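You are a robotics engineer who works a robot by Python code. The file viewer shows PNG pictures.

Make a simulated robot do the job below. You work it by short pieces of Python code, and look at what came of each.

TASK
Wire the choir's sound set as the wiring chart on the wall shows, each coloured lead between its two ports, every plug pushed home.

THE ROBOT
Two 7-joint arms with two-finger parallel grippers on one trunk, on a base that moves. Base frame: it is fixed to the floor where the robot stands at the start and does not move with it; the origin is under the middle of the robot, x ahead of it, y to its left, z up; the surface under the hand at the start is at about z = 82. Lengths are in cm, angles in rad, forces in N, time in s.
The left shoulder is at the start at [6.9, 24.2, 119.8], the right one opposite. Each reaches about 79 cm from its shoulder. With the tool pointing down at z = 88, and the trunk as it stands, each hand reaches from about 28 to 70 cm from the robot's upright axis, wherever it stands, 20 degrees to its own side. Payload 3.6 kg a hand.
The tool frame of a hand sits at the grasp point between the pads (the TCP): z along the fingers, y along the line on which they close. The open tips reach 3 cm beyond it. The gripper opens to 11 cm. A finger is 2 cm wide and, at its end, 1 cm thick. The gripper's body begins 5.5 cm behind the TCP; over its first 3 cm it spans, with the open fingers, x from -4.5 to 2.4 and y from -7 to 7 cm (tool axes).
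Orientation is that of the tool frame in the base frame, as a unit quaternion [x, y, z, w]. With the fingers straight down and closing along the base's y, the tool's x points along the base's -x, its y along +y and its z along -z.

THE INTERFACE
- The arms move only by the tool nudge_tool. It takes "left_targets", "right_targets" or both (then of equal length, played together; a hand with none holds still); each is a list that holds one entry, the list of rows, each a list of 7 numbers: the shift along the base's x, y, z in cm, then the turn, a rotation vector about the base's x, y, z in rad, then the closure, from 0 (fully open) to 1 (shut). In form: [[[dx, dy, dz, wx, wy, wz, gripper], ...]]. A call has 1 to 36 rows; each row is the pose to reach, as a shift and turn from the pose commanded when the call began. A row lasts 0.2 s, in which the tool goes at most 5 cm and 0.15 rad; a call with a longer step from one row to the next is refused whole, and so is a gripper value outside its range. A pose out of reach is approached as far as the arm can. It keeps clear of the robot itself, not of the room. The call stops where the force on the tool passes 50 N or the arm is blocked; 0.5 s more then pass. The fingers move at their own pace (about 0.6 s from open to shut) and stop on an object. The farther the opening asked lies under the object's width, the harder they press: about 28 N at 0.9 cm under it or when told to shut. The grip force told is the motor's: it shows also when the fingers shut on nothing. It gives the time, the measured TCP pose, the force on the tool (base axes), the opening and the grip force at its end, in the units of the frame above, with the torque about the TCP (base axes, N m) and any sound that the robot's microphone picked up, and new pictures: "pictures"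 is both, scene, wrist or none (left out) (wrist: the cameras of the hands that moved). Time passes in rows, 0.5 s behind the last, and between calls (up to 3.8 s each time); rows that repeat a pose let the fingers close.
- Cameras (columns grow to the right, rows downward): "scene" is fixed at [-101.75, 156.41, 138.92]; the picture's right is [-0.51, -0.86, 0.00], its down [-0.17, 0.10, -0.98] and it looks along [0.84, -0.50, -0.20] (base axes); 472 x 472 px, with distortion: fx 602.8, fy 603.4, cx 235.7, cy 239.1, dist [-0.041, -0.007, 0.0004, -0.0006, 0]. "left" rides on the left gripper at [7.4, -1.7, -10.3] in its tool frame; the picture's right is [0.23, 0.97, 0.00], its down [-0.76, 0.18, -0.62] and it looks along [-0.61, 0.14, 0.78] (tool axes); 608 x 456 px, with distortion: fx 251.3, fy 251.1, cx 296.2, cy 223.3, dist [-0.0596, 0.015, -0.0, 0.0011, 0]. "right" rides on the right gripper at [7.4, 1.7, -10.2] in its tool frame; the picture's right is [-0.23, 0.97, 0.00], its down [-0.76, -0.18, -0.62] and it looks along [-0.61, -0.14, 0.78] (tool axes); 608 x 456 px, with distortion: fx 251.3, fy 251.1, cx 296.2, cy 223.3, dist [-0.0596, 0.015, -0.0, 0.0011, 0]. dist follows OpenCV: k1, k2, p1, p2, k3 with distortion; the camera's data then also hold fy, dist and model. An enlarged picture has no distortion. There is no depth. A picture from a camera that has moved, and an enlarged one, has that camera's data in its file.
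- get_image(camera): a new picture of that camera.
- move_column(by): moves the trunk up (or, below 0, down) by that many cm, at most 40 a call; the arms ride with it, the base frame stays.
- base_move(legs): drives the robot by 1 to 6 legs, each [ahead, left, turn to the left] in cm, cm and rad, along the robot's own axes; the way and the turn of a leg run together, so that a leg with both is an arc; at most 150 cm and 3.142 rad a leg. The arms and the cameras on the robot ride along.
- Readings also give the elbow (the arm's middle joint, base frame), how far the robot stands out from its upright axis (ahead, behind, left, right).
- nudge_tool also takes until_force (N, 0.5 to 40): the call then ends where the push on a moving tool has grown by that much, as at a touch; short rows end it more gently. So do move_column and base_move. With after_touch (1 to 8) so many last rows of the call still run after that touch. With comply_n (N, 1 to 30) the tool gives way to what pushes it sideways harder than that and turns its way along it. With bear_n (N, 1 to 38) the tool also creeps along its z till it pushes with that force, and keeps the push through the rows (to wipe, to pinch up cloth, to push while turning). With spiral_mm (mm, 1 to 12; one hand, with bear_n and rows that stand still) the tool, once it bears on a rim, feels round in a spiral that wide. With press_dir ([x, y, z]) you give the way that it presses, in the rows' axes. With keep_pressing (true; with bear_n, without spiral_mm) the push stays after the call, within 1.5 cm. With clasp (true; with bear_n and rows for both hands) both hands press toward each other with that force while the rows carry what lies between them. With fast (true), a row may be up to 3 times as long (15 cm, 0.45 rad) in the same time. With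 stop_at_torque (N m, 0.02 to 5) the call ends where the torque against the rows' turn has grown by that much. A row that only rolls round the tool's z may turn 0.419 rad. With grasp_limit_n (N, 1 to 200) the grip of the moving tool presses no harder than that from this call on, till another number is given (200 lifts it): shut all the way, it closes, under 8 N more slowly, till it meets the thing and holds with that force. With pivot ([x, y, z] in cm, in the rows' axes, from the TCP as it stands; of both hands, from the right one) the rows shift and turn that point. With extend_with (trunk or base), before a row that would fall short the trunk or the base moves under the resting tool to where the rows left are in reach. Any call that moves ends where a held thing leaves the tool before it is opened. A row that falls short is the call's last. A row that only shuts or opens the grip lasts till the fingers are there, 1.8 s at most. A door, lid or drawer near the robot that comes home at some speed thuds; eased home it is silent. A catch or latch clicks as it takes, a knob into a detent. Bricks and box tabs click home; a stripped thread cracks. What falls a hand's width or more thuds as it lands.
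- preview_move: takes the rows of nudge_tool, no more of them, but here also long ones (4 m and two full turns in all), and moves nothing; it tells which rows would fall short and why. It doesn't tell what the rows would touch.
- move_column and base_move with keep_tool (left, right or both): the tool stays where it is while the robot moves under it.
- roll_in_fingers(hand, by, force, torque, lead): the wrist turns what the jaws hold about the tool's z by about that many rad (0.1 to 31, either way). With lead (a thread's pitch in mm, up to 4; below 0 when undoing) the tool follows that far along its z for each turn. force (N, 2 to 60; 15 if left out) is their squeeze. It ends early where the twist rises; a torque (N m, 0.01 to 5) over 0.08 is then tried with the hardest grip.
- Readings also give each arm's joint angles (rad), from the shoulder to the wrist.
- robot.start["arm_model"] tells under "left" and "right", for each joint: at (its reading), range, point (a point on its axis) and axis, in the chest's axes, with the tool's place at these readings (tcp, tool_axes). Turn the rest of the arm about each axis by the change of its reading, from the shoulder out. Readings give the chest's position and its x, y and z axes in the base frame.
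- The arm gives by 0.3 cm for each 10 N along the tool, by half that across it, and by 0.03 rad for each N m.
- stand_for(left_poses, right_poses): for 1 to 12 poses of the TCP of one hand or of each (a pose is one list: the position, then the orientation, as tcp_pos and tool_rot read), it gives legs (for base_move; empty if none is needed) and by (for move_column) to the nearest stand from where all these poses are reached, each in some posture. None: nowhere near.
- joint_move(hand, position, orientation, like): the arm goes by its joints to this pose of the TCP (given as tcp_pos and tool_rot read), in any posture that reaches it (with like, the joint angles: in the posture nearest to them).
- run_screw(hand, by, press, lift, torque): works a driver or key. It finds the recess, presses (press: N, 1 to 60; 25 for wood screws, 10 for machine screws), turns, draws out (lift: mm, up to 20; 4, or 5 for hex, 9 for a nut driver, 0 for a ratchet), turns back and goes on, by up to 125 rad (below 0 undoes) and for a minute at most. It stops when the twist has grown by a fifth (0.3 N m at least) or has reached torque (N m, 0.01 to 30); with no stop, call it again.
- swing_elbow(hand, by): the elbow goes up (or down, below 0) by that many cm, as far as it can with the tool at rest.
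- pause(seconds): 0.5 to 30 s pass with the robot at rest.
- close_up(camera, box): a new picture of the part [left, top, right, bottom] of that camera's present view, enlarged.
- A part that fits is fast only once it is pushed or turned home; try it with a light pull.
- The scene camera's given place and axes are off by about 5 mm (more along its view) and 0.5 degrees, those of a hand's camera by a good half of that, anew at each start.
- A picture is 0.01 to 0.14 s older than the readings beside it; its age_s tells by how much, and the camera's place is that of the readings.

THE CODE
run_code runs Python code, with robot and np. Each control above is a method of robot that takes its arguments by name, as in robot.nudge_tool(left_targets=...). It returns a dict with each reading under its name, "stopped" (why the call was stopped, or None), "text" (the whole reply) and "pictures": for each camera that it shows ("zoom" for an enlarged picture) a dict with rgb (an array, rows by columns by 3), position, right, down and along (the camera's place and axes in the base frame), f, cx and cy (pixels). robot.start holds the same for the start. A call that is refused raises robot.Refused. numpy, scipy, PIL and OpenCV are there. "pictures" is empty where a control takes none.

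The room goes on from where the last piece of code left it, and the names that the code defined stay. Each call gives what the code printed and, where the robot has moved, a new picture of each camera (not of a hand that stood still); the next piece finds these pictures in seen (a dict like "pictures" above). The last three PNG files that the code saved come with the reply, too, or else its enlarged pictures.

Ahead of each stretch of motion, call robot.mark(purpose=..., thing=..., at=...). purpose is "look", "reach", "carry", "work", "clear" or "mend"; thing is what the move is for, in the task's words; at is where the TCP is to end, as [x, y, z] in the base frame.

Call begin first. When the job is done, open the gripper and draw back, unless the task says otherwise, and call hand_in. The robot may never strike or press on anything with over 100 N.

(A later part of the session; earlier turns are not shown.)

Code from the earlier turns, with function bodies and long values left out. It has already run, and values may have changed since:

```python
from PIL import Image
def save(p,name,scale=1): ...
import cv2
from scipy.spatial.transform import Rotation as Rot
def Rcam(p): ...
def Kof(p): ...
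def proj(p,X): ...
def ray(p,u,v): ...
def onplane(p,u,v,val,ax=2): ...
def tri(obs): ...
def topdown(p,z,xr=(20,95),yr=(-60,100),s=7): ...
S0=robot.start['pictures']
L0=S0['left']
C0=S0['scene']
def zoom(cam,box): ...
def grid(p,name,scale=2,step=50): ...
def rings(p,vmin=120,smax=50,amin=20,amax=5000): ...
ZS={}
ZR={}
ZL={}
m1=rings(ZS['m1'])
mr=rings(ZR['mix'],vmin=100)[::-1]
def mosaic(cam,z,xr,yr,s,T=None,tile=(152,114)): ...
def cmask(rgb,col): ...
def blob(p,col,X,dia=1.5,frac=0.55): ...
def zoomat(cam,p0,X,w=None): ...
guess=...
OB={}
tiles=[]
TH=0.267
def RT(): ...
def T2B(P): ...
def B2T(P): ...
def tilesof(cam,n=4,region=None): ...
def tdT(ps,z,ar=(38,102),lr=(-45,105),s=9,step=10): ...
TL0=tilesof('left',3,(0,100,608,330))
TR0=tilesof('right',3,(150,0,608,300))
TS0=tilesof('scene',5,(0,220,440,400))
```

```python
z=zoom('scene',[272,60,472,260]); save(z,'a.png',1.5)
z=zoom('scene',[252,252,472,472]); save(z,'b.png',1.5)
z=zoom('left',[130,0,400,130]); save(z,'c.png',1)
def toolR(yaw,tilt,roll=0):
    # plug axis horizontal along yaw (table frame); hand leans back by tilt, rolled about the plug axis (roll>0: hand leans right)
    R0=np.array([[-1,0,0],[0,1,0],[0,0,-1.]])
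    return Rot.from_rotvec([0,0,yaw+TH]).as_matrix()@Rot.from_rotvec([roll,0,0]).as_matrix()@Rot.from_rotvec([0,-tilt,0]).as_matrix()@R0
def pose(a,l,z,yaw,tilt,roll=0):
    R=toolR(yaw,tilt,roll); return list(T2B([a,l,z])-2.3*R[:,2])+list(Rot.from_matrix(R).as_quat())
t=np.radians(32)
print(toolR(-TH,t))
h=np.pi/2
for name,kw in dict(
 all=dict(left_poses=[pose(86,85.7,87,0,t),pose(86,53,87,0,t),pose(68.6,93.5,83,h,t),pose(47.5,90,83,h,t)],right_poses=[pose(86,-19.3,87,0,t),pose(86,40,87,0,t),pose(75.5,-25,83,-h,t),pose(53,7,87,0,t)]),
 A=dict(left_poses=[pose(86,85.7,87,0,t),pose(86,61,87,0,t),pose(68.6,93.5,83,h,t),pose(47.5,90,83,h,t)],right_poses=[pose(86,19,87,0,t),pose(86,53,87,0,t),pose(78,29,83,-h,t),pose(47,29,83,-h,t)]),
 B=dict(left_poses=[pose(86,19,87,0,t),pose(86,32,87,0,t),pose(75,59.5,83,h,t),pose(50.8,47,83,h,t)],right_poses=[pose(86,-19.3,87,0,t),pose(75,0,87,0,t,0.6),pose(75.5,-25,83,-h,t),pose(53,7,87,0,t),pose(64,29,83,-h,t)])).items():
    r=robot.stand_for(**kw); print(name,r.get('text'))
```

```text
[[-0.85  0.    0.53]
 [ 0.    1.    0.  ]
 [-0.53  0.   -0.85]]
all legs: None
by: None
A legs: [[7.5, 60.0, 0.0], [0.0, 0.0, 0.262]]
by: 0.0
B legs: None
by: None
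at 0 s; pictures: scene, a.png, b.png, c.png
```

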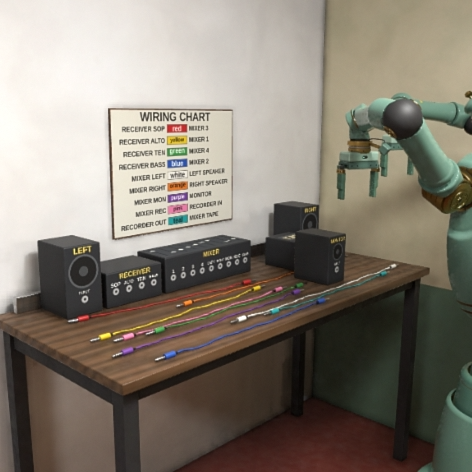

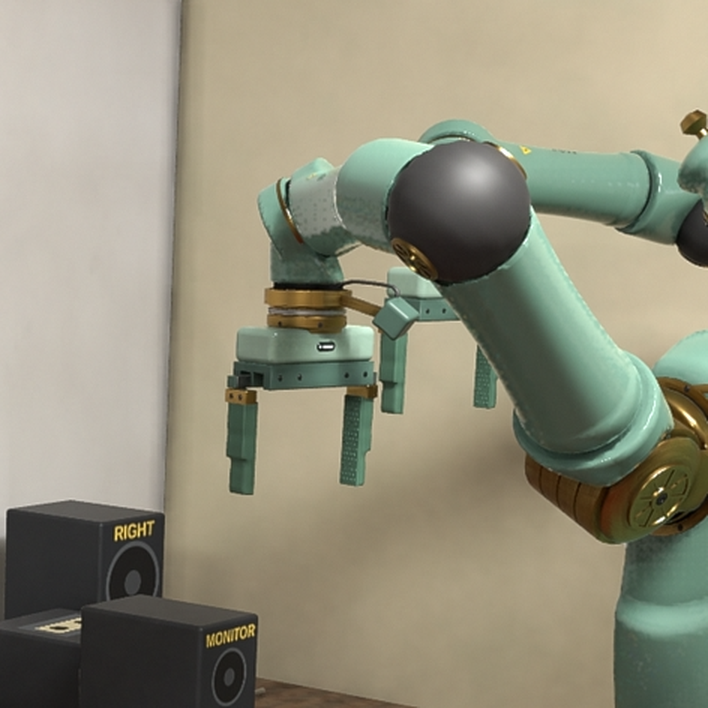

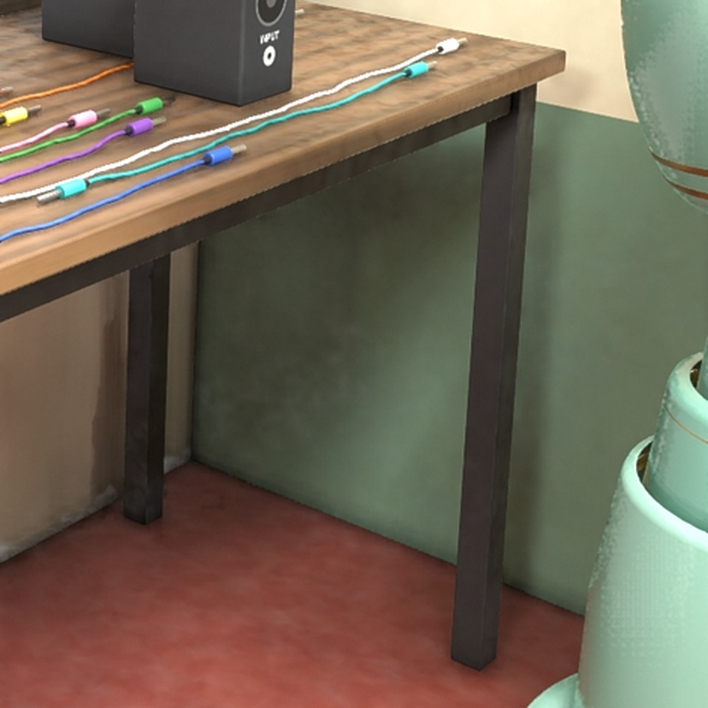

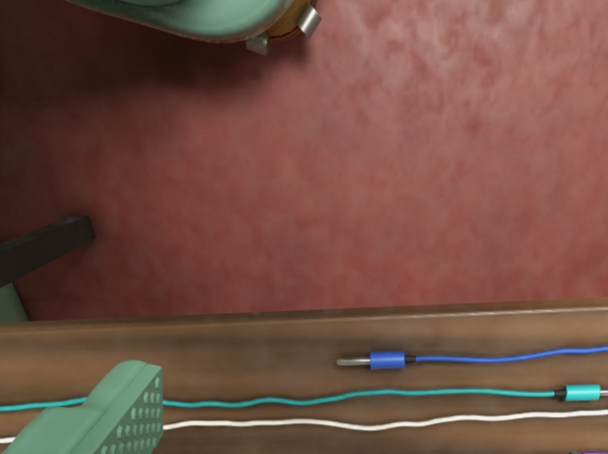

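```python
from scipy.optimize import least_squares
AM=robot.start['arm_model']
def rodr(ax,th):
    K=np.array([[0,-ax[2],ax[1]],[ax[2],0,-ax[0]],[-ax[1],ax[0],0]]); return np.eye(3)+np.sin(th)*K+(1-np.cos(th))*K@K
def fk(hand,q,full=False):
    m=AM[hand]; R=np.eye(3); p=np.zeros(3); pts=[]; axs=[]
    for i in range(7):
        ax=np.array(m['axis'][i]); ax=ax/np.linalg.norm(ax); pt=np.array(m['point'][i])
        pts.append(R@pt+p); axs.append(R@ax)
        Ri=rodr(ax,q[i]-m['at'][i]); p=R@(pt-Ri@pt)+p; R=R@Ri
    P=R@np.array(m['tcp'])+p; Rt=R@np.array(m['tool_axes']).T
    return (P,Rt,np.array(pts),np.array(axs)) if full else (P,Rt)
CH_R0=np.array(robot.start['chest axes']).T; CH_P0=np.array(robot.start['chest position'])
def chestat(a,l,dz=0,hd=0):
    Rz=Rot.from_rotvec([0,0,TH+hd]).as_matrix(); return T2B([a,l,0])+Rz@(CH_P0+[0.22,0.13,dz]),Rz@CH_R0
def ik(hand,ch,po,q0,iters=60,mar=0.05):
    P=ch[1].T@(np.array(po[:3])-ch[0]); R=ch[1].T@Rot.from_quat(po[3:]).as_matrix()
    rg=np.array(AM[hand]['range']); q=np.array(q0,float)
    for it in range(iters):
        p,Rt,pts,axs=fk(hand,q,True)
        e=np.r_[(P-p)/30,Rot.from_matrix(R@Rt.T).as_rotvec()]
        if np.linalg.norm(e)<2e-3: break
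        J=np.vstack([np.cross(axs,p-pts).T/30,axs.T]); w=np.ones(7)
        for _ in range(2):
            Jw=J*w; dq=w*(Jw.T@np.linalg.solve(Jw@Jw.T+2e-3*np.eye(6),e))
            hit=((q+dq>rg[:,1]-mar)&(dq>0)&(q>rg[:,1]-mar-1e-3))|((q+dq<rg[:,0]+mar)&(dq<0)&(q<rg[:,0]+mar+1e-3))
            if not hit.any(): break
            w[hit]=0
        dq*=min(1,0.4/np.abs(dq).max()); q=np.clip(q+dq,rg[:,0]+mar,rg[:,1]-mar)
    return q,np.linalg.norm(e)
rng=np.random.default_rng(0)
def sols(hand,ch,po,n=12):
    rg=np.array(AM[hand]['range']); out=[]
    for i in range(n):
        q,e=ik(hand,ch,po,rng.uniform(rg[:,0],rg[:,1]))
        if e<5e-3: out.append(q)
    return out
for hand in ['left','right']:
    p,R,pts,axs=fk(hand,AM[hand]['at'],True); print(np.linalg.norm(pts[3]-pts[1]),np.linalg.norm(pts[5]-pts[3]),np.linalg.norm(p-pts[5]))
    for q in [np.zeros(7)]: print(fk(hand,q,True))
```

```text
31.332859748194068 28.949675300424357 19.000055263077524
(array([  1.98,  24.15, -78.97]), array([[-1., -0.,  0.],
       [-0.,  1.,  0.],
       [-0.,  0., -1.]]), array([[  1.95,  17.34,   0.02],
       [  1.95,  24.14,   0.03],
       [  1.96,  24.14,  -9.33],
       [  4.88,  24.14, -31.17],
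       [  1.96,  24.14, -40.38],
       [  1.97,  24.14, -59.97],
       [  1.97,  24.14, -65.47]]), array([[ 0.  , -1.  , -0.  ],
       [ 1.  ,  0.  ,  0.  ],
       [-0.  , -0.  ,  1.  ],
       [ 0.  , -1.  , -0.  ],
       [-0.  , -0.  ,  1.  ],
       [-0.  , -0.87,  0.5 ],
       [-0.  , -0.  ,  1.  ]]))
31.330939979515456 28.953909925949553 18.996020635912142
(array([  1.98, -24.19, -78.98]), array([[-1.,  0.,  0.],
       [ 0.,  1.,  0.],
       [-0., -0., -1.]]), array([[  1.95, -17.39,   0.02],
       [  1.95, -24.2 ,   0.02],
       [  1.95, -24.19,  -9.34],
       [  4.88, -24.19, -31.18],
       [  1.96, -24.19, -40.4 ],
       [  1.97, -24.2 , -59.98],
       [  1.97, -24.19, -65.49]]), array([[ 0.  , -1.  , -0.  ],
       [-1.  ,  0.  , -0.  ],
       [ 0.  ,  0.  , -1.  ],
       [ 0.  , -1.  , -0.  ],
       [ 0.  ,  0.  , -1.  ],
       [ 0.  , -0.87, -0.5 ],
       [ 0.  ,  0.  , -1.  ]]))
at 0 s; pictures: none, as the robot has not moved
```

```python
for u,v in [(445,180),(446,215),(448,260),(452,290),(460,308),(471,318),(462,365),(446,400),(433,460)]:
    d=ray(C0,u,v); p=C0['position']; t_=-(p[:2]@d[:2])/(d[:2]@d[:2]); X=p+t_*d; print((u,v),X,np.hypot(*X[:2]))
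PL=dict(redR=(78,29.7),redL=(79,75),orangeL=(75,59.5),orangeR=(75.5,-25),yellowL=(68.6,93.5),yellowR=(70.3,33),pinkL=(66,55),pinkR=(64.4,29),greenL=(62.5,81),greenR=(62.5,20),purpleL=(56.6,95),purpleR=(58.5,27),whiteL=(53.2,58.5),whiteR=(53,-26.5),tealL=(50.8,47),tealR=(50,-14),blueL=(47.5,90),blueR=(47,29))
PO=dict(LS=(87.5,85.7),SOP=(87.5,74),BASS=(87.5,61),M1=(87.5,53.3),M4=(87.5,40.4),RIGHT=(87.5,31.7),TAPE=(87.5,18.8),IN=(76.5,-0.6),OUT=(76.5,-6.6),RS=(87.5,-19.3),MONI=(56.3,6.9))
t=np.radians(30)
poses={k:pose(*v,82.8,h if k[-1]=='L' else -h,t) for k,v in PL.items()}
poses.update({k:pose(v[0]-(1.5 if k!='MONI' else 5),v[1],86.8,0,t,dict(IN=0.6,OUT=0.25).get(k,0)) for k,v in PO.items()})
for st in [(22,34,0),(18,50,0),(18,15,0)]:
    ch=chestat(*st); print('STAND',st)
    for k,po in poses.items():
        s=''
        for hand in ['left','right']:
            Pw=ch[1].T@(np.array(po[:3])-19*Rot.from_quat(po[3:]).as_matrix()[:,2]-ch[0]); d=np.linalg.norm(Pw-AM[hand]['point'][1])
            if d>60: s+=f' | {hand} far'; continue
            so=sols(hand,ch,po,5); s+=f' | {hand} d={d:.0f} n={len(so)}'
        print(k,s)
```

```text
(445, 180) [ 16.76  13.94 120.21] 21.801500642025626
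(446, 215) [ 16.1   13.25 109.89] 20.850674266180278
(448, 260) [15.05 12.19 96.32] 19.369091358516688
(452, 290) [13.77 10.93 87.13] 17.578223595582003
(460, 308) [11.79  9.08 81.68] 14.879659844472785
(471, 318) [ 9.24  6.86 78.85] 11.508466226686727
(462, 365) [10.31  7.77 63.48] 12.906750058458844
(446, 400) [13.14 10.33 51.24] 16.714077676081015
(433, 460) [14.86 11.99 29.85] 19.093474241234297
STAND (22, 34, 0)
redR  | left d=55 n=1 | right far
code9:29: RuntimeWarning: divide by zero encountered in scalar divide
  dq*=min(1,0.4/np.abs(dq).max()); q=np.clip(q+dq,rg[:,0]+mar,rg[:,1]-mar)
redL  | left d=53 n=3 | right far
orangeL  | left d=50 n=1 | right far
orangeR  | left far | right d=55 n=1
yellowL  | left d=50 n=2 | right far
yellowR  | left d=47 n=2 | right d=56 n=0
pinkL  | left d=43 n=1 | right d=54 n=0
pinkR  | left d=44 n=2 | right d=50 n=1
greenL  | left d=40 n=0 | right far
greenR  | left d=47 n=3 | right d=43 n=0
purpleL  | left d=42 n=2 | right far
purpleR  | left d=40 n=4 | right d=44 n=0
whiteL  | left d=32 n=4 | right d=49 n=2
whiteR  | left far | right d=40 n=3
tealL  | left d=36 n=1 | right d=39 n=2
tealR  | left far | right d=31 n=4
blueL  | left d=33 n=3 | right far
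blueR  | left d=32 n=2 | right d=39 n=0
LS  | left d=56 n=1 | right far
SOP  | left d=51 n=3 | right far
BASS  | left d=48 n=2 | right far
M1  | left d=49 n=2 | right far
M4  | left d=52 n=3 | right d=57 n=2
RIGHT  | left d=55 n=2 | right d=53 n=1
TAPE  | left far | right d=49 n=4
IN  | left far | right d=45 n=1
OUT  | left far | right d=44 n=4
RS  | left far | right d=57 n=2
MONI  | left d=55 n=0 | right d=19 n=0
STAND (18, 50, 0)
redR  | left far | right d=58 n=1
redL  | left d=58 n=2 | right far
orangeL  | left d=59 n=0 | right d=58 n=3
orangeR  | left far | right far
yellowL  | left d=48 n=2 | right far
yellowR  | left d=58 n=3 | right d=52 n=3
pinkL  | left d=54 n=1 | right d=48 n=2
pinkR  | left d=56 n=1 | right d=45 n=3
greenL  | left d=42 n=0 | right far
greenR  | left far | right d=42 n=3
purpleL  | left d=38 n=2 | right far
purpleR  | left d=53 n=0 | right d=40 n=3
whiteL  | left d=43 n=2 | right d=40 n=4
whiteR  | left far | right d=54 n=5
tealL  | left d=49 n=2 | right d=33 n=2
tealR  | left far | right d=43 n=4
blueL  | left d=29 n=1 | right far
blueR  | left d=45 n=2 | right d=32 n=3
LS  | left d=53 n=0 | right far
SOP  | left d=52 n=1 | right far
BASS  | left d=54 n=1 | right far
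M1  | left d=56 n=0 | right d=59 n=4
M4  | left far | right d=54 n=2
RIGHT  | left far | right d=53 n=2
TAPE  | left far | right d=53 n=3
IN  | left far | right d=57 n=4
OUT  | left far | right d=56 n=1
RS  | left far | right far
MONI  | left far | right d=29 n=3
STAND (18, 15, 0)
redR  | left d=56 n=1 | right far
redL  | left far | right far
orangeL  | left d=54 n=2 | right far
orangeR  | left far | right d=54 n=2
yellowL  | left far | right far
yellowR  | left d=49 n=5 | right far
pinkL  | left d=45 n=2 | right far
pinkR  | left d=43 n=0 | right far
greenL  | left d=52 n=3 | right far
greenR  | left d=43 n=3 | right d=58 n=0
purpleL  | left d=58 n=3 | right far
purpleR  | left d=38 n=2 | right far
whiteL  | left d=35 n=0 | right far
whiteR  | left far | right d=34 n=4
tealL  | left d=32 n=2 | right d=55 n=0
tealR  | left d=53 n=0 | right d=31 n=4
blueL  | left d=49 n=5 | right far
blueR  | left d=29 n=1 | right d=56 n=0
LS  | left far | right far
SOP  | left far | right far
BASS  | left d=57 n=3 | right far
M1  | left d=54 n=1 | right far
M4  | left d=52 n=2 | right far
RIGHT  | left d=53 n=1 | right far
TAPE  | left d=56 n=4 | right d=59 n=2
IN  | left far | right d=43 n=1
OUT  | left far | right d=42 n=3
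RS  | left far | right d=53 n=2
MONI  | left d=39 n=3 | right d=27 n=2
at 0 s; pictures: none, as the robot has not moved
```

```python
def ik_swivel(hand,ch,po):
    # analytic family: returns list of (swivel, q)
    P=ch[1].T@(np.array(po[:3])-ch[0]); R=ch[1].T@Rot.from_quat(po[3:]).as_matrix()
    sg=1 if hand=='left' else -1
    S=np.array([1.96,24.17*sg,0.02]); W=P-19*R[:,2]; d=np.linalg.norm(W-S)
    a1=np.arctan2(2.92,31.2); a2=np.arctan2(2.92,28.8); l1,l2=31.33,28.95
    c=(d*d-l1*l1-l2*l2)/(2*l1*l2)
    if c>1: return []
    q4=np.arccos(c)+a1+a2
    out=[]; n=(W-S)/d
    R4=rodr(np.array([0,-1,0.]),q4); E0=np.array([2.92,0,-31.2]); W0=E0+R4@np.array([-2.92,0,-28.8])
    def frame(w,e):
        x=w/np.linalg.norm(w); y=e-x*(e@x); y/=np.linalg.norm(y); return np.array([x,y,np.cross(x,y)]).T
    F0=frame(W0,E0); dn=np.array([0,0,-1.]); dn=dn-n*(dn@n); dn/=np.linalg.norm(dn); side=np.cross(n,dn)*sg
    a6=np.array([0,-0.866,0.5*sg]); rg=np.array(AM[hand]['range'])
    for sw in np.radians(np.arange(0,181,10)):
        Ru=frame(n,np.cos(sw)*dn+np.sin(sw)*side)@F0.T
        e=Rot.from_matrix(Ru).as_euler('YXZ'); 
        for e_ in [e,[e[0]+np.pi,np.pi-e[1],e[2]+np.pi]]:
            q1=(-e_[0]+1.2)%(2*np.pi)-1.2; q2=(sg*e_[1]+1.2)%(2*np.pi)-1.2; q3=(e_[2]+np.pi)%(2*np.pi)-np.pi
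            Rw=(Ru@R4).T@R@np.diag([-1,1,-1.]); cb=Rw[2,2]; c6=(cb-0.25)/0.75
            if c6<-1: continue
            for s6 in (1,-1):
                q6=s6*np.arccos(min(1,c6)); R6=rodr(a6/np.linalg.norm(a6),q6)
                q5=np.arctan2(Rw[1,2],Rw[0,2])-np.arctan2(R6[1,2],R6[0,2]); q5=(q5+np.pi)%(2*np.pi)-np.pi
                R7=(rodr(np.array([0,0,1.]),q5)@R6).T@Rw; q7=np.arctan2(R7[1,0],R7[0,0])
                q=np.array([q1,q2,q3,q4,q5,q6,q7]); mar=np.minimum(q-rg[:,0],rg[:,1]-q)
                El=ch[1]@(S+Ru@E0)+ch[0]
                if mar.min()>0: out.append((round(np.degrees(sw)),q,mar,El))
    return out
for hand in ['left','right']:
    po=robot.start[hand+'_tcp_pos']+robot.start[hand+'_tool_rot']
    o=ik_swivel(hand,(CH_P0,CH_R0),po); b=min(o,key=lambda x:np.abs(x[1]-robot.start[hand+'_joint angles']).max()); print(hand,b, fk(hand,b[1])[0])
def report(hand,st,keys):
    ch=chestat(*st); print('==',hand,st)
    for k in keys:
        o=ik_swivel(hand,ch,poses[k]); s=f'{k:8s}'
        for s6 in (1,-1):
            oo=[x for x in o if np.sign(x[1][5])==s6 and x[2].min()>0.1]
            s+=' | '+('+' if s6>0 else '-')+' '+' '.join(f'{x[0]}:({x[1][4]:.1f},{x[1][5]:.1f},{x[1][6]:.1f})' for x in oo if x[0] in (30,60,90,120))
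        print(s)
poses['REC']=pose(86,23,86.8,0,t);poses['MON']=pose(86,27.4,86.8,0,t);poses['purpleL2']=pose(52,68,82.8,h,t)
report('right',(22,15,0),['orangeR','RS','tealR','OUT'])
report('left',(22,15,0),['tealL','TAPE'])
report('right',(22,48,0),['redR','M4','M1','orangeL','RIGHT','yellowR','pinkR','IN','pinkL','REC','greenR','whiteR','blueR','purpleR','MONI','purpleL2','MON'])
report('left',(22,48,0),['redL','SOP','orangeL','RIGHT','yellowL','pinkL','REC','greenL','whiteL','LS','blueL','BASS','purpleL','purpleL2','MON'])
```

```text
left (110, array([ 0.59,  2.29, -0.11,  2.29,  2.86, -1.74,  0.99]), array([1.74, 0.28, 2.45, 0.23, 0.  , 1.12, 2.01]), array([  0.76,  47.93, 139.3 ])) [22.53 37.01  1.96]
right (120, array([ 2.3 , -0.06,  1.59,  1.29, -2.86, -2.07, -2.08]), array([0.66, 0.34, 0.98, 1.22, 0.  , 0.79, 0.92]), array([ 32.66, -19.34, 137.17])) [ 17.02 -55.32  23.26]
== right (22, 15, 0)
orangeR  | + 30:(-2.2,2.4,2.4) 120:(2.3,1.5,1.2) | - 30:(-0.9,-2.4,-2.6) 60:(-1.3,-2.3,-2.8) 120:(-1.7,-1.5,-2.9)
RS       | + 90:(2.4,1.1,2.7) 120:(2.0,0.7,2.4) | - 30:(-1.0,-1.7,-0.7) 60:(-1.2,-1.4,-0.8) 90:(-1.3,-1.1,-1.0) 120:(-1.5,-0.7,-1.1)
tealR    | + 120:(2.6,1.8,0.3) | - 90:(-1.8,-2.5,2.2) 120:(-1.7,-1.8,2.3)
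OUT      | + 90:(2.6,1.1,2.2) 120:(2.6,0.7,1.6) | - 30:(-1.1,-1.8,-1.1) 60:(-1.1,-1.5,-1.3) 90:(-1.1,-1.1,-1.5) 120:(-0.9,-0.7,-1.9)
== left (22, 15, 0)
tealL    | + 120:(-2.7,1.8,-0.4) | - 90:(1.8,-2.4,-2.3) 120:(1.6,-1.8,-2.4)
TAPE     | + 90:(-2.7,1.4,-2.3) 120:(-2.2,1.0,-2.0) | - 30:(0.7,-1.7,1.2) 60:(1.0,-1.6,1.5) 90:(1.2,-1.4,1.6) 120:(1.5,-1.0,1.7)
== right (22, 48, 0)
redR     | + 30:(-2.0,2.6,2.2) 60:(-2.7,2.5,1.8) 120:(2.2,1.8,1.1) | - 
M4       | + 90:(2.7,1.4,2.3) 120:(2.3,1.0,2.0) | - 30:(-0.7,-1.8,-1.2) 60:(-1.0,-1.6,-1.4) 90:(-1.2,-1.4,-1.6) 120:(-1.4,-1.0,-1.7)
M1       | + 30:(-2.7,1.6,2.8) 90:(2.6,1.3,2.3) 120:(2.1,1.1,2.1) | - 30:(-0.6,-1.6,-1.3) 60:(-0.9,-1.5,-1.5) 90:(-1.3,-1.3,-1.6) 120:(-1.6,-1.1,-1.6)
orangeL  | + 60:(2.3,1.3,-2.0) 90:(1.7,1.0,-2.2) 120:(1.1,0.7,-2.1) | - 30:(-1.3,-1.6,0.4) 60:(-1.6,-1.3,0.3) 90:(-1.9,-1.0,0.4) 120:(-2.4,-0.7,0.6)
RIGHT    | + 90:(2.6,1.3,2.4) 120:(2.3,0.9,2.0) | - 30:(-0.8,-1.8,-1.0) 60:(-1.1,-1.6,-1.3) 90:(-1.2,-1.3,-1.5) 120:(-1.4,-0.9,-1.6)
yellowR  | + 120:(2.2,1.8,0.8) | - 90:(-1.9,-2.3,2.7) 120:(-2.0,-1.8,2.8)
pinkR    | + 120:(2.3,1.8,0.6) | - 90:(-2.0,-2.4,2.5) 120:(-2.0,-1.8,2.7)
IN       | + 30:(2.4,1.7,-2.4) 60:(1.8,1.3,-2.5) 90:(1.2,1.0,-2.5) 120:(0.4,0.8,-2.2) | - 30:(-1.8,-1.7,-0.3) 60:(-2.1,-1.3,-0.2) 90:(-2.5,-1.0,0.1)
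pinkL    | + 60:(2.5,1.4,-2.3) 90:(2.1,1.0,-2.6) 120:(1.6,0.5,-2.8) | - 30:(-1.3,-1.8,0.1) 60:(-1.5,-1.4,0.0) 90:(-1.6,-1.0,0.0) 120:(-1.8,-0.5,0.1)
REC      | + 90:(2.5,1.2,2.5) 120:(2.2,0.8,2.2) | - 30:(-0.9,-1.7,-0.9) 60:(-1.1,-1.5,-1.1) 90:(-1.3,-1.2,-1.3) 120:(-1.4,-0.8,-1.4)
greenR   | + 120:(2.4,1.7,0.6) | - 90:(-1.8,-2.3,2.6) 120:(-1.8,-1.7,2.7)
whiteR   | + 90:(2.7,1.3,2.0) 120:(2.3,1.0,1.6) | - 30:(-0.7,-1.8,-1.5) 60:(-1.0,-1.6,-1.7) 90:(-1.2,-1.3,-1.9) 120:(-1.4,-1.0,-2.0)
blueR    | + 120:(2.4,1.8,-0.0) | - 90:(-2.1,-2.5,1.8) 120:(-1.9,-1.8,2.0)
purpleR  | + 120:(2.4,1.8,0.4) | - 90:(-2.0,-2.4,2.3) 120:(-1.9,-1.8,2.5)
MONI     | +  | - 
purpleL2 | + 120:(2.2,0.6,2.6) | - 30:(-1.1,-1.7,-0.3) 60:(-1.2,-1.4,-0.5) 90:(-1.3,-1.0,-0.7) 120:(-1.2,-0.6,-0.9)
MON      | + 90:(2.6,1.2,2.5) 120:(2.2,0.9,2.1) | - 30:(-0.9,-1.8,-1.0) 60:(-1.1,-1.5,-1.2) 90:(-1.2,-1.2,-1.4) 120:(-1.3,-0.9,-1.5)
== left (22, 48, 0)
redL     | + 30:(2.1,2.5,-2.3) 60:(2.7,2.4,-1.9) 120:(-2.2,1.7,-1.2) | - 30:(1.0,-2.5,2.9)
SOP      | + 90:(-2.5,1.2,-2.5) 120:(-2.2,0.8,-2.2) | - 30:(0.9,-1.7,0.9) 60:(1.1,-1.5,1.1) 90:(1.3,-1.2,1.2) 120:(1.4,-0.8,1.4)
orangeL  | + 60:(2.7,2.6,-1.8) 120:(-2.2,1.8,-1.0) | - 60:(1.6,-2.6,-2.8) 90:(1.9,-2.2,-2.9)
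RIGHT    | +  | - 
yellowL  | + 30:(2.1,2.5,-2.6) 60:(2.7,2.4,-2.1) 120:(-2.4,1.5,-1.1) | - 30:(1.0,-2.5,2.6) 60:(1.3,-2.4,2.9)
pinkL    | + 120:(-2.2,1.8,-0.7) | - 90:(2.0,-2.4,-2.4) 120:(2.1,-1.8,-2.7)
REC      | +  | - 
greenL   | + 120:(-2.5,1.7,-0.7) | - 90:(1.7,-2.3,-2.7) 120:(1.7,-1.7,-2.8)
whiteL   | + 120:(-2.2,1.8,-0.2) | - 90:(2.2,-2.4,-1.9) 120:(2.1,-1.8,-2.2)
LS       | + 90:(-2.3,1.0,-2.8) 120:(-1.9,0.6,-2.5) | - 30:(1.0,-1.6,0.6) 60:(1.2,-1.4,0.8) 90:(1.4,-1.0,0.9) 120:(1.5,-0.6,0.9)
blueL    | + 60:(2.3,2.7,-2.1) | - 90:(1.4,-2.2,-2.9)
BASS     | + 90:(-2.6,1.3,-2.4) 120:(-2.3,1.0,-2.0) | - 30:(0.8,-1.8,1.1) 60:(1.0,-1.6,1.3) 90:(1.2,-1.3,1.5) 120:(1.4,-1.0,1.6)
purpleL  | + 30:(2.0,2.7,-2.8) 60:(2.6,2.5,-2.1) | - 30:(1.1,-2.7,2.6)
purpleL2 | + 120:(-2.4,1.8,-0.2) | - 90:(2.1,-2.5,-2.0) 120:(1.9,-1.8,-2.2)
MON      | +  | -
at 0 s; pictures: none, as the robot has not moved
```

```python
def relpose(po,st):
    # pose as it lies relative to the robot at stand st -> equivalent pose at present base pose
    Rz=Rot.from_rotvec([0,0,-TH-0.005]); P=Rz.apply(np.array(po[:3])-T2B([st[0],st[1],st[2]]))+[-0.22,-0.13,0]
    return list(P)+list((Rz*Rot.from_quat(po[3:])).as_quat())
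def prev(hand,plist,r=None,g=0.7):
    r=r or robot.start
    P0=np.array(r[hand+'_tcp_pos']); Q0=Rot.from_quat(r[hand+'_tool_rot'])
    rows=[list(np.array(po[:3])-P0)+list((Rot.from_quat(po[3:])*Q0.inv()).as_rotvec())+[g] for po in plist]
    return robot.preview_move(**{hand+'_targets':[[list(map(float,x)) for x in rows]]})
def up(po,d=12): return [po[0],po[1],po[2]+d]+list(po[3:])
def test(hand,st,keys):
    pl=[]
    for k in keys: pl+= [up(poses[k]),poses[k],up(poses[k])]
    o=prev(hand,[relpose(p,st) for p in pl]); print(hand,st,keys,'\n   ',o['text'].replace('\n',' ; '))
    return o
o=test('right',(22,15,0),['orangeR','RS','tealR','OUT']); print(o.keys())
test('left',(22,15,0),['tealL','TAPE'])
for ks in [['redR','M4'],['yellowR','M1'],['pinkR','IN'],['greenR','M4'],['whiteR','RIGHT'],['blueR','M1'],['purpleR','MONI'],['RIGHT','orangeL'],['REC','pinkL']]: test('right',(22,48,0),ks)
for ks in [['redL','SOP'],['yellowL','SOP'],['greenL','SOP'],['whiteL','LS'],['blueL','BASS'],['purpleL']]: test('left',(22,48,0),ks)
```

```text
right (22, 15, 0) ['orangeR', 'RS', 'tealR', 'OUT'] 
    right hand would fall short: row 7, 9, 10 (row 7: joint 4 at its end (1 is at the shoulder); short by 3.5 cm and 0.14 rad; another posture of the arm reaches the last pose; with extend_with the robot looks for a place from which the rows are in reach)
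dict_keys(['stopped', 'text', 'right hand would fall short', 'pictures'])
left (22, 15, 0) ['tealL', 'TAPE'] 
    left hand would fall short: row 1, 2, 3, 4, 5, 6 (row 1: joint 4 at its end (1 is at the shoulder); short by 16.7 cm and 1.169 rad; another posture of the arm reaches the last pose; with extend_with the robot looks for a place from which the rows are in reach)
right (22, 48, 0) ['redR', 'M4'] 
    every row is in reach
right (22, 48, 0) ['yellowR', 'M1'] 
    every row is in reach
right (22, 48, 0) ['pinkR', 'IN'] 
    right hand would fall short: row 4, 5, 6 (row 4: joint 7 at its end (1 is at the shoulder); short by 4.1 cm and 0.209 rad; another posture of the arm reaches the last pose; with extend_with the robot looks for a place from which the rows are in reach)
right (22, 48, 0) ['greenR', 'M4'] 
    every row is in reach
right (22, 48, 0) ['whiteR', 'RIGHT'] 
    every row is in reach
right (22, 48, 0) ['blueR', 'M1'] 
    every row is in reach
right (22, 48, 0) ['purpleR', 'MONI'] 
    right hand would fall short: row 4, 5, 6 (row 4: joint 4 at its end (1 is at the shoulder); short by 16.4 cm and 1.134 rad; the last pose is in reach with the trunk moved by 10.0 cm; with extend_with the robot looks for a place from which the rows are in reach)
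right (22, 48, 0) ['RIGHT', 'orangeL'] 
    right hand would fall short: row 4, 5, 6 (row 4: joint 7 at its end (1 is at the shoulder); short by 12.7 cm and 0.698 rad; another posture of the arm reaches the last pose; with extend_with the robot looks for a place from which the rows are in reach)
right (22, 48, 0) ['REC', 'pinkL'] 
    right hand would fall short: row 4, 5, 6 (row 4: joint 7 at its end (1 is at the shoulder); short by 11.4 cm and 0.506 rad; another posture of the arm reaches the last pose; with extend_with the robot looks for a place from which the rows are in reach)
left (22, 48, 0) ['redL', 'SOP'] 
    left hand would fall short: row 1, 2, 3, 4, 5 (row 1: joint 1, 2, 7 at its end (1 is at the shoulder); short by 5.2 cm and 0.209 rad; another posture of the arm reaches the last pose; with extend_with the robot looks for a place from which the rows are in reach)
left (22, 48, 0) ['yellowL', 'SOP'] 
    left hand would fall short: row 5 (row 5: joint 1, 2 at its end (1 is at the shoulder); short by 3.7 cm and 0.0 rad; another posture of the arm reaches the last pose; with extend_with the robot looks for a place from which the rows are in reach)
left (22, 48, 0) ['greenL', 'SOP'] 
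    left hand would fall short: row 1, 2, 3, 4, 5 (row 1: joint 2, 7 at its end (1 is at the shoulder); short by 3.5 cm and 0.209 rad; another posture of the arm reaches the last pose; with extend_with the robot looks for a place from which the rows are in reach)
left (22, 48, 0) ['whiteL', 'LS'] 
    left hand would fall short: row 1, 2, 3, 4, 5, 6 (row 1: joint 4 at its end (1 is at the shoulder); short by 27.7 cm and 1.257 rad; another posture of the arm reaches the last pose; with extend_with the robot looks for a place from which the rows are in reach)
left (22, 48, 0) ['blueL', 'BASS'] 
    left hand would fall short: row 1, 2, 3, 4, 5, 6 (row 1: joint 4 at its end (1 is at the shoulder); short by 15.8 cm and 1.134 rad; another posture of the arm reaches the last pose; with extend_with the robot looks for a place from which the rows are in reach)
left (22, 48, 0) ['purpleL'] 
    left hand would fall short: row 2, 3 (row 2: joint 2, 7 at its end (1 is at the shoulder); short by 11.1 cm and 0.0 rad; another posture of the arm reaches the last pose; with extend_with the robot looks for a place from which the rows are in reach)
at 0 s; pictures: scene
```

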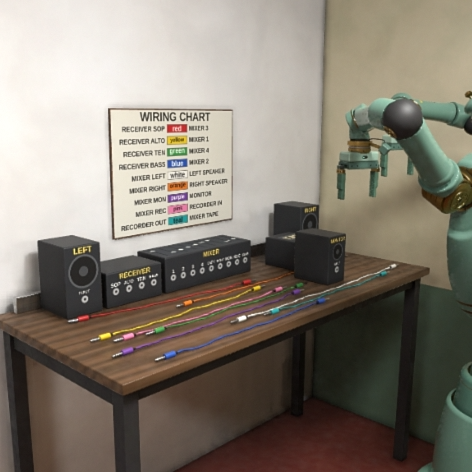

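```python
PORT=dict(LS=(87.5,85.7),SOP=(87.5,74),ALTO=(87.5,69.7),TEN=(87.5,65.4),BASS=(87.5,61),M1=(87.5,53.3),M2=(87.5,49),M3=(87.5,44.7),M4=(87.5,40.4),LEFT=(87.5,36),RIGHT=(87.5,31.7),MON=(87.5,27.4),REC=(87.5,23.1),TAPE=(87.5,18.8),IN=(76.5,-0.6),OUT=(76.5,-6.6),RS=(87.5,-19.3),MONI=(56.3,6.9))
def chk(st,hand,items,tilt=30):
    t=np.radians(tilt); res=[]
    for k,roll in items:
        if k in PL: a,l=PL[k]; z=82.8; yaw=h if k[-1]=='L' else -h
        else: a,l=PORT[k]; a-=1.5 if k!='MONI' else 5; z=86.8; yaw=0
        rl=np.radians(roll)
        if hand=='left': l=2*st[1]-l; yaw=-yaw; rl=-rl
        po=pose(a,l,z,yaw,t,rl); home=pose(70,st[1]-15,100,-0.6,t)
        o=prev('right',[relpose(p,st) for p in [home,up(po,6),po]])
        ch=chestat(*st); d=np.linalg.norm(ch[1].T@(np.array(po[:3])-19*Rot.from_quat(po[3:]).as_matrix()[:,2]-ch[0])-AM['right']['point'][1])
        tx=o['text']; print(f'  {hand} {k} roll {roll} d={d:.0f}:', 'ok' if 'every row' in tx else tx[27:140])
for st in [(23,37,0)]:
    print(st)
    chk(st,'right',[('redR',0),('M3',15),('orangeR',0),('RS',0),('RS',-15),('yellowR',0),('M1',20),('pinkR',0),('IN',35),('greenR',0),('M4',10),('purpleR',0),('MONI',0),('MONI',35),('whiteR',0),('LEFT',0),('tealR',0),('OUT',15),('blueR',0),('M2',20)])
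    chk(st,'left',[('redL',0),('SOP',0),('orangeL',0),('RIGHT',-10),('yellowL',0),('REC',-20),('greenL',0),('purpleL',0),('MON',-15),('whiteL',0),('LS',0),('tealL',0),('TAPE',-25),('blueL',0),('BASS',0)])
```

```text
(23, 37, 0)
  right redR roll 0 d=58: ok
  right M3 roll 15 d=55: ok
  right orangeR roll 0 d=56: ok
  right RS roll 0 d=57: : row 2, 3 (row 2: joint 7 at its end (1 is at the shoulder); short by 6.1 cm and 0.07 rad; another posture of th
  right RS roll -15 d=55: : row 2, 3 (row 2: joint 3, 7 at its end (1 is at the shoulder); short by 1.1 cm and 0.017 rad; another posture o
  right yellowR roll 0 d=54: ok
  right M1 roll 20 d=59: ok
  right pinkR roll 0 d=47: ok
  right IN roll 35 d=45: : row 2, 3 (row 2: joint 7 at its end (1 is at the shoulder); short by 1.1 cm and 0.035 rad; another posture of t
  right greenR roll 0 d=41: ok
  right M4 roll 10 d=53: ok
  right purpleR roll 0 d=42: ok
  right MONI roll 0 d=19: : row 2, 3 (row 2: joint 4 at its end (1 is at the shoulder); short by 16.0 cm and 0.367 rad; the last pose is in
  right MONI roll 35 d=27: : row 2, 3 (row 2: joint 4 at its end (1 is at the shoulder); short by 18.2 cm and 0.593 rad; another posture of 
  right whiteR roll 0 d=41: : row 2 (row 2: joint 3, 5 at its end (1 is at the shoulder); short by 17.1 cm and 0.314 rad; another posture of 
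  right LEFT roll 0 d=53: ok
  right tealR roll 0 d=32: : row 2, 3 (row 2: joint 3, 4, 5 at its end (1 is at the shoulder); short by 10.4 cm and 0.244 rad; another postu
  right OUT roll 15 d=45: ok
  right blueR roll 0 d=37: : row 2, 3 (row 2: the arm would meet the robot's body; short by 2.1 cm and 0.07 rad; another posture of the arm 
  right M2 roll 20 d=56: ok
  left redL roll 0 d=52: ok
  left SOP roll 0 d=49: ok
  left orangeL roll 0 d=50: ok
  left RIGHT roll -10 d=54: ok
  left yellowL roll 0 d=48: ok
  left REC roll -20 d=57: ok
  left greenL roll 0 d=38: ok
  left purpleL roll 0 d=40: ok
  left MON roll -15 d=56: ok
  left whiteL roll 0 d=32: ok
  left LS roll 0 d=53: : row 2, 3 (row 2: joint 7 at its end (1 is at the shoulder); short by 1.1 cm and 0.017 rad; another posture of t
  left tealL roll 0 d=37: ok
  left TAPE roll -25 d=59: ok
  left blueL roll 0 d=31: : row 2, 3 (row 2: joint 4, 5 at its end (1 is at the shoulder); short by 14.9 cm and 0.332 rad; another posture 
  left BASS roll 0 d=47: ok
at 0 s; pictures: scene
```

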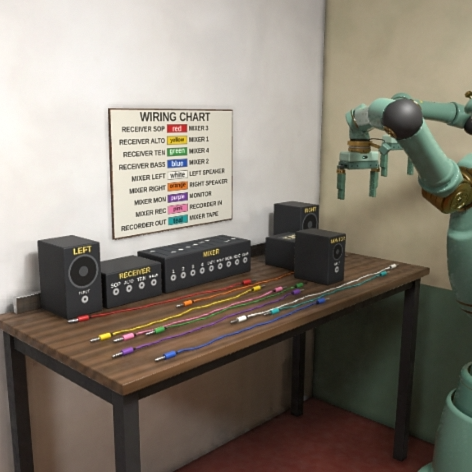

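```python
def show(r,keys=('tcp_pos','force','grip_width','finger_force','joint angles')):
    print('t',r['time'],'stopped',r['stopped'],'base',r['robot x, y, heading'],'chest',r['chest position'])
    for hd in ['left','right']:
        print(' ',hd,'tipT',tipT(r,hd),{k:r.get(hd+'_'+k) for k in keys if k!='tcp_pos'})
def toolM(r,hd): return Rot.from_quat(r[hd+'_tool_rot']).as_matrix()
def tipT(r,hd,d=2.3): return B2T(np.array(r[hd+'_tcp_pos'])+d*toolM(r,hd)[:,2])
tgt=T2B([22.5,44,0])
robot.mark(purpose='reach',thing='red lead',at=list(T2B([63,52,123])))
# first leg an arc that squares the robot, the second straight on
turn=TH+0.005; l1=np.array([6,20.]); ch=Rot.from_rotvec([0,0,-0.005+turn/2]).apply([*l1,0])*np.sin(turn/2)/(turn/2)
rest=B2T(tgt-np.array([-0.22,-0.13,0])-ch); print(rest)
r=robot.base_move(legs=[[6,20,turn],[float(rest[0]),float(rest[1]),0]])
print(r['text']); print(B2T([*r['robot x, y, heading'][:2],0]))
L1=robot.get_image(camera='left')['pictures']['left']; R1=robot.get_image(camera='right')['pictures']['right']
```

```text
[14.12 25.12  0.  ]
time: 4.0
left_tcp_pos: [26.96, 90.55, 118.97]
left_tool_rot: [-0.139, 0.99, 0.001, 0.003]
left_force: [-0.1, 0.3, -0.5]
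left_torque: [0.0, -0.02, 0.04]
left_grip_width: 11.01
left_finger_force: 0.1
left_joint angles: [0.588, 2.255, -0.091, 2.283, 2.861, -1.78, 1.037]
left_elbow: [-1.67, 94.05, 138.45]
right_tcp_pos: [47.12, 66.21, 122.81]
right_tool_rot: [-0.14, 0.99, 0.001, 0.0]
right_force: [0.5, 0.0, 0.6]
right_torque: [-0.03, 0.0, 0.02]
right_grip_width: 11.0
right_finger_force: 0.0
right_joint angles: [2.335, -0.063, -1.628, 1.288, -1.621, 2.033, -2.461]
right_elbow: [46.38, 37.42, 137.95]
trunk travel left (down, up): [-31.4, 44.9]
robot x, y, heading: [10.75, 47.44, 0.276]
stands out: [46.2, 30.2, 56.3, 29.8]
chest position: [15.4, 48.68, 120.04]
chest axes: [[0.9522, 0.2736, -0.1355], [-0.2762, 0.9611, 0.0], [0.1302, 0.0375, 0.9908]]
[22.89 42.92  0.  ]
at 4 s; pictures: scene, right, left
```

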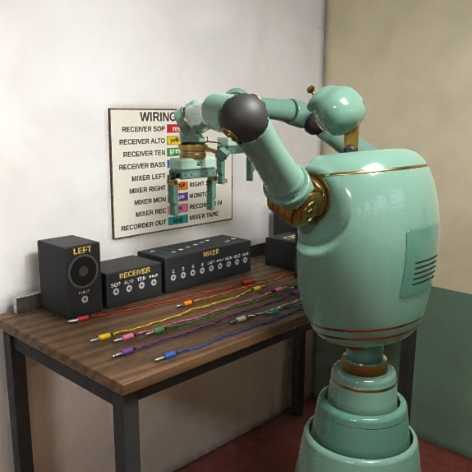

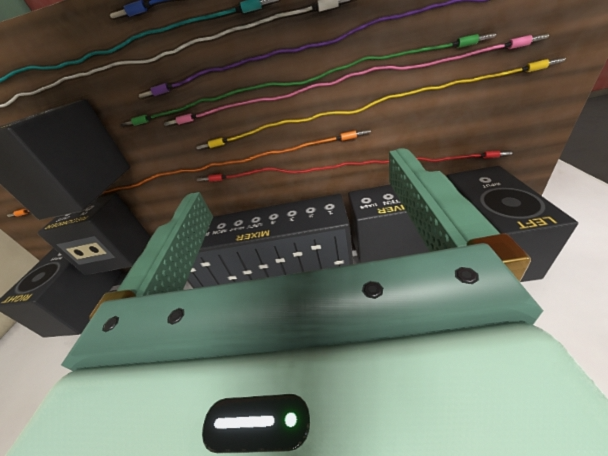

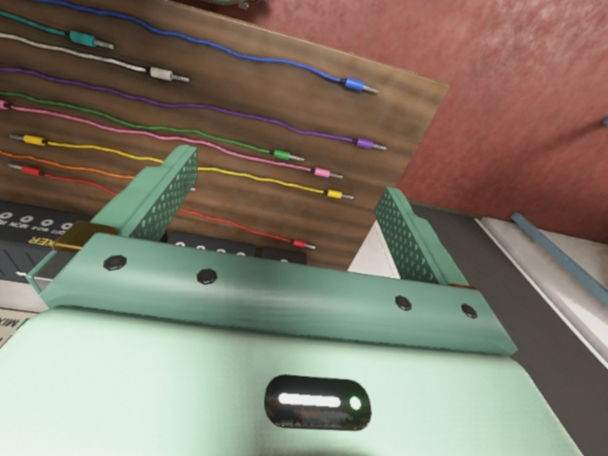

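```python
cur=r
def ringfit(p,PT,half=1.9,s=40,dbg=None):
    # rectify on the face plane (table frame a=const), fit circle to the grey ring; returns pixel of centre, radius, rms, point on plane
    g=np.arange(-half,half,1/s); Lg,Zg=np.meshgrid(PT[1]-g,PT[2]-g)
    P=T2B(np.stack([np.full(Lg.size,PT[0]),Lg.ravel(),Zg.ravel()],1))
    uv=proj(p,P).reshape(Lg.shape+(2,)).astype(np.float32)
    im=cv2.remap(p['rgb'],uv[...,0],uv[...,1],cv2.INTER_LINEAR)
    if dbg is not None: dbg.append(im)
    hsv=cv2.cvtColor(im,cv2.COLOR_RGB2HSV); v=cv2.GaussianBlur(hsv[...,2].astype(np.float32),(0,0),0.8); grey=hsv[...,1]<45
    if grey.sum()<100: return None
    hi=np.percentile(v[grey],90); lo=np.percentile(v[grey],25)
    if hi-lo<35: return None
    m=((v>(hi+lo)/2)&grey).astype(np.uint8)
    cs,_=cv2.findContours(m,cv2.RETR_EXTERNAL,cv2.CHAIN_APPROX_NONE)
    if not cs: return None
    pts=np.vstack([c[:,0] for c in cs]).astype(float)
    # hough vote for the outer radius
    best=None
    for rad in (0.95,1.0,1.05,1.1,1.15):
        k=np.zeros((101,101),np.float32); cv2.circle(k,(50,50),int(round(rad*s)),1,3)
        e=np.zeros(m.shape,np.float32); e[pts[:,1].astype(int),pts[:,0].astype(int)]=1
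        acc=cv2.filter2D(e,-1,k,borderType=cv2.BORDER_CONSTANT); i=np.unravel_index(acc.argmax(),acc.shape)
        if best is None or acc[i]>best[0]: best=(acc[i],i[1],i[0],rad*s)
    c=np.array(best[1:],float)
    for tol in (4,3,2):
        d=np.linalg.norm(pts-c[:2],axis=1)-c[2]; q=pts[np.abs(d)<tol]
        if len(q)<60: return None
        c=least_squares(lambda x:np.linalg.norm(q-x[:2],axis=1)-x[2],c).x
    cover=len(set((np.degrees(np.arctan2(*(q-c[:2]).T))//10).astype(int)))/36
    X=np.array([PT[0],PT[1]+half-c[0]/s,PT[2]+half-c[1]/s])
    if dbg is not None: cv2.circle(im,(int(c[0]),int(c[1])),int(c[2]),(255,0,0),1)
    return dict(uv=proj(p,T2B(X))[0],rad=(c[2]+0.5)/s,cover=cover,X=X)
def besttile(ts,X):
    b=None
    for p in ts:
        u,v=proj(p,X)[0]; H,W=p['rgb'].shape[:2]; m=min(u,v,W-u,H-v)
        if m>25 and (b is None or m>b[0]): b=(m,p)
    return b and b[1]
PP={k:np.array([v[0],v[1],87.0]) for k,v in PORT.items()}
TL1=tilesof('left',4,(0,0,420,290)); TR1=tilesof('right',4,(0,0,608,300))
VIEWS={'L0':('left',TL0),'R0':('right',TR0),'L1':('left',TL1),'R1':('right',TR1)}
RO=[]; rowsim=[]
for vn,(cam,ts) in VIEWS.items():
    for k,PT in PP.items():
        p=besttile(ts,T2B(PT))
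        if p is None: continue
        d=[]; f=ringfit(p,PT,dbg=d)
        if f and f['cover']>0.7:
            print(vn,k,f['X'],round(f['rad'],2),round(f['cover'],2)); RO.append(dict(view=vn,cam=cam,k=k,p=p,uv=f['uv'])); rowsim.append(d[0])
n=8; rowsim+=[rowsim[0]*0]*(-len(rowsim)%n)
Image.fromarray(np.vstack([np.hstack(rowsim[i:i+n]) for i in range(0,len(rowsim),n)])).save('a.png')
Image.fromarray(tdT(TR1,82.8)).save('b.png');Image.fromarray(tdT(TL1,82.8)).save('c.png')
```

```text
L0 LS [87.5  85.98 87.09] 1.08 1.0
L0 MONI [56.3   6.85 87.06] 1.09 1.0
R0 M3 [87.5  44.43 87.38] 1.06 1.0
R0 M4 [87.5  40.18 87.36] 1.06 1.0
R0 LEFT [87.5  35.94 87.35] 1.05 1.0
R0 RIGHT [87.5  31.69 87.33] 1.06 1.0
R0 MON [87.5  27.44 87.32] 1.06 1.0
R0 IN [76.5  -0.49 86.75] 1.05 1.0
R0 OUT [76.5  -6.54 86.91] 1.07 1.0
R0 MONI [56.3   6.88 86.78] 1.09 1.0
R1 LS [87.5  85.96 88.06] 1.05 0.83
R1 TEN [87.5  66.03 88.04] 1.05 0.89
R1 BASS [87.5  61.33 88.03] 1.05 0.89
R1 M1 [87.5  53.41 88.06] 1.05 0.83
R1 M2 [87.5  49.2  88.05] 1.04 0.89
R1 M3 [87.5  44.99 88.05] 1.05 0.89
R1 M4 [87.5  40.77 88.04] 1.05 0.89
R1 LEFT [87.5  36.56 88.03] 1.04 0.89
R1 RIGHT [87.5  32.35 88.03] 1.05 0.89
R1 MON [87.5  28.13 88.02] 1.05 0.89
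R1 IN [76.5  -0.59 87.23] 1.04 1.0
at 4 s; pictures: a.png, b.png, c.png
```

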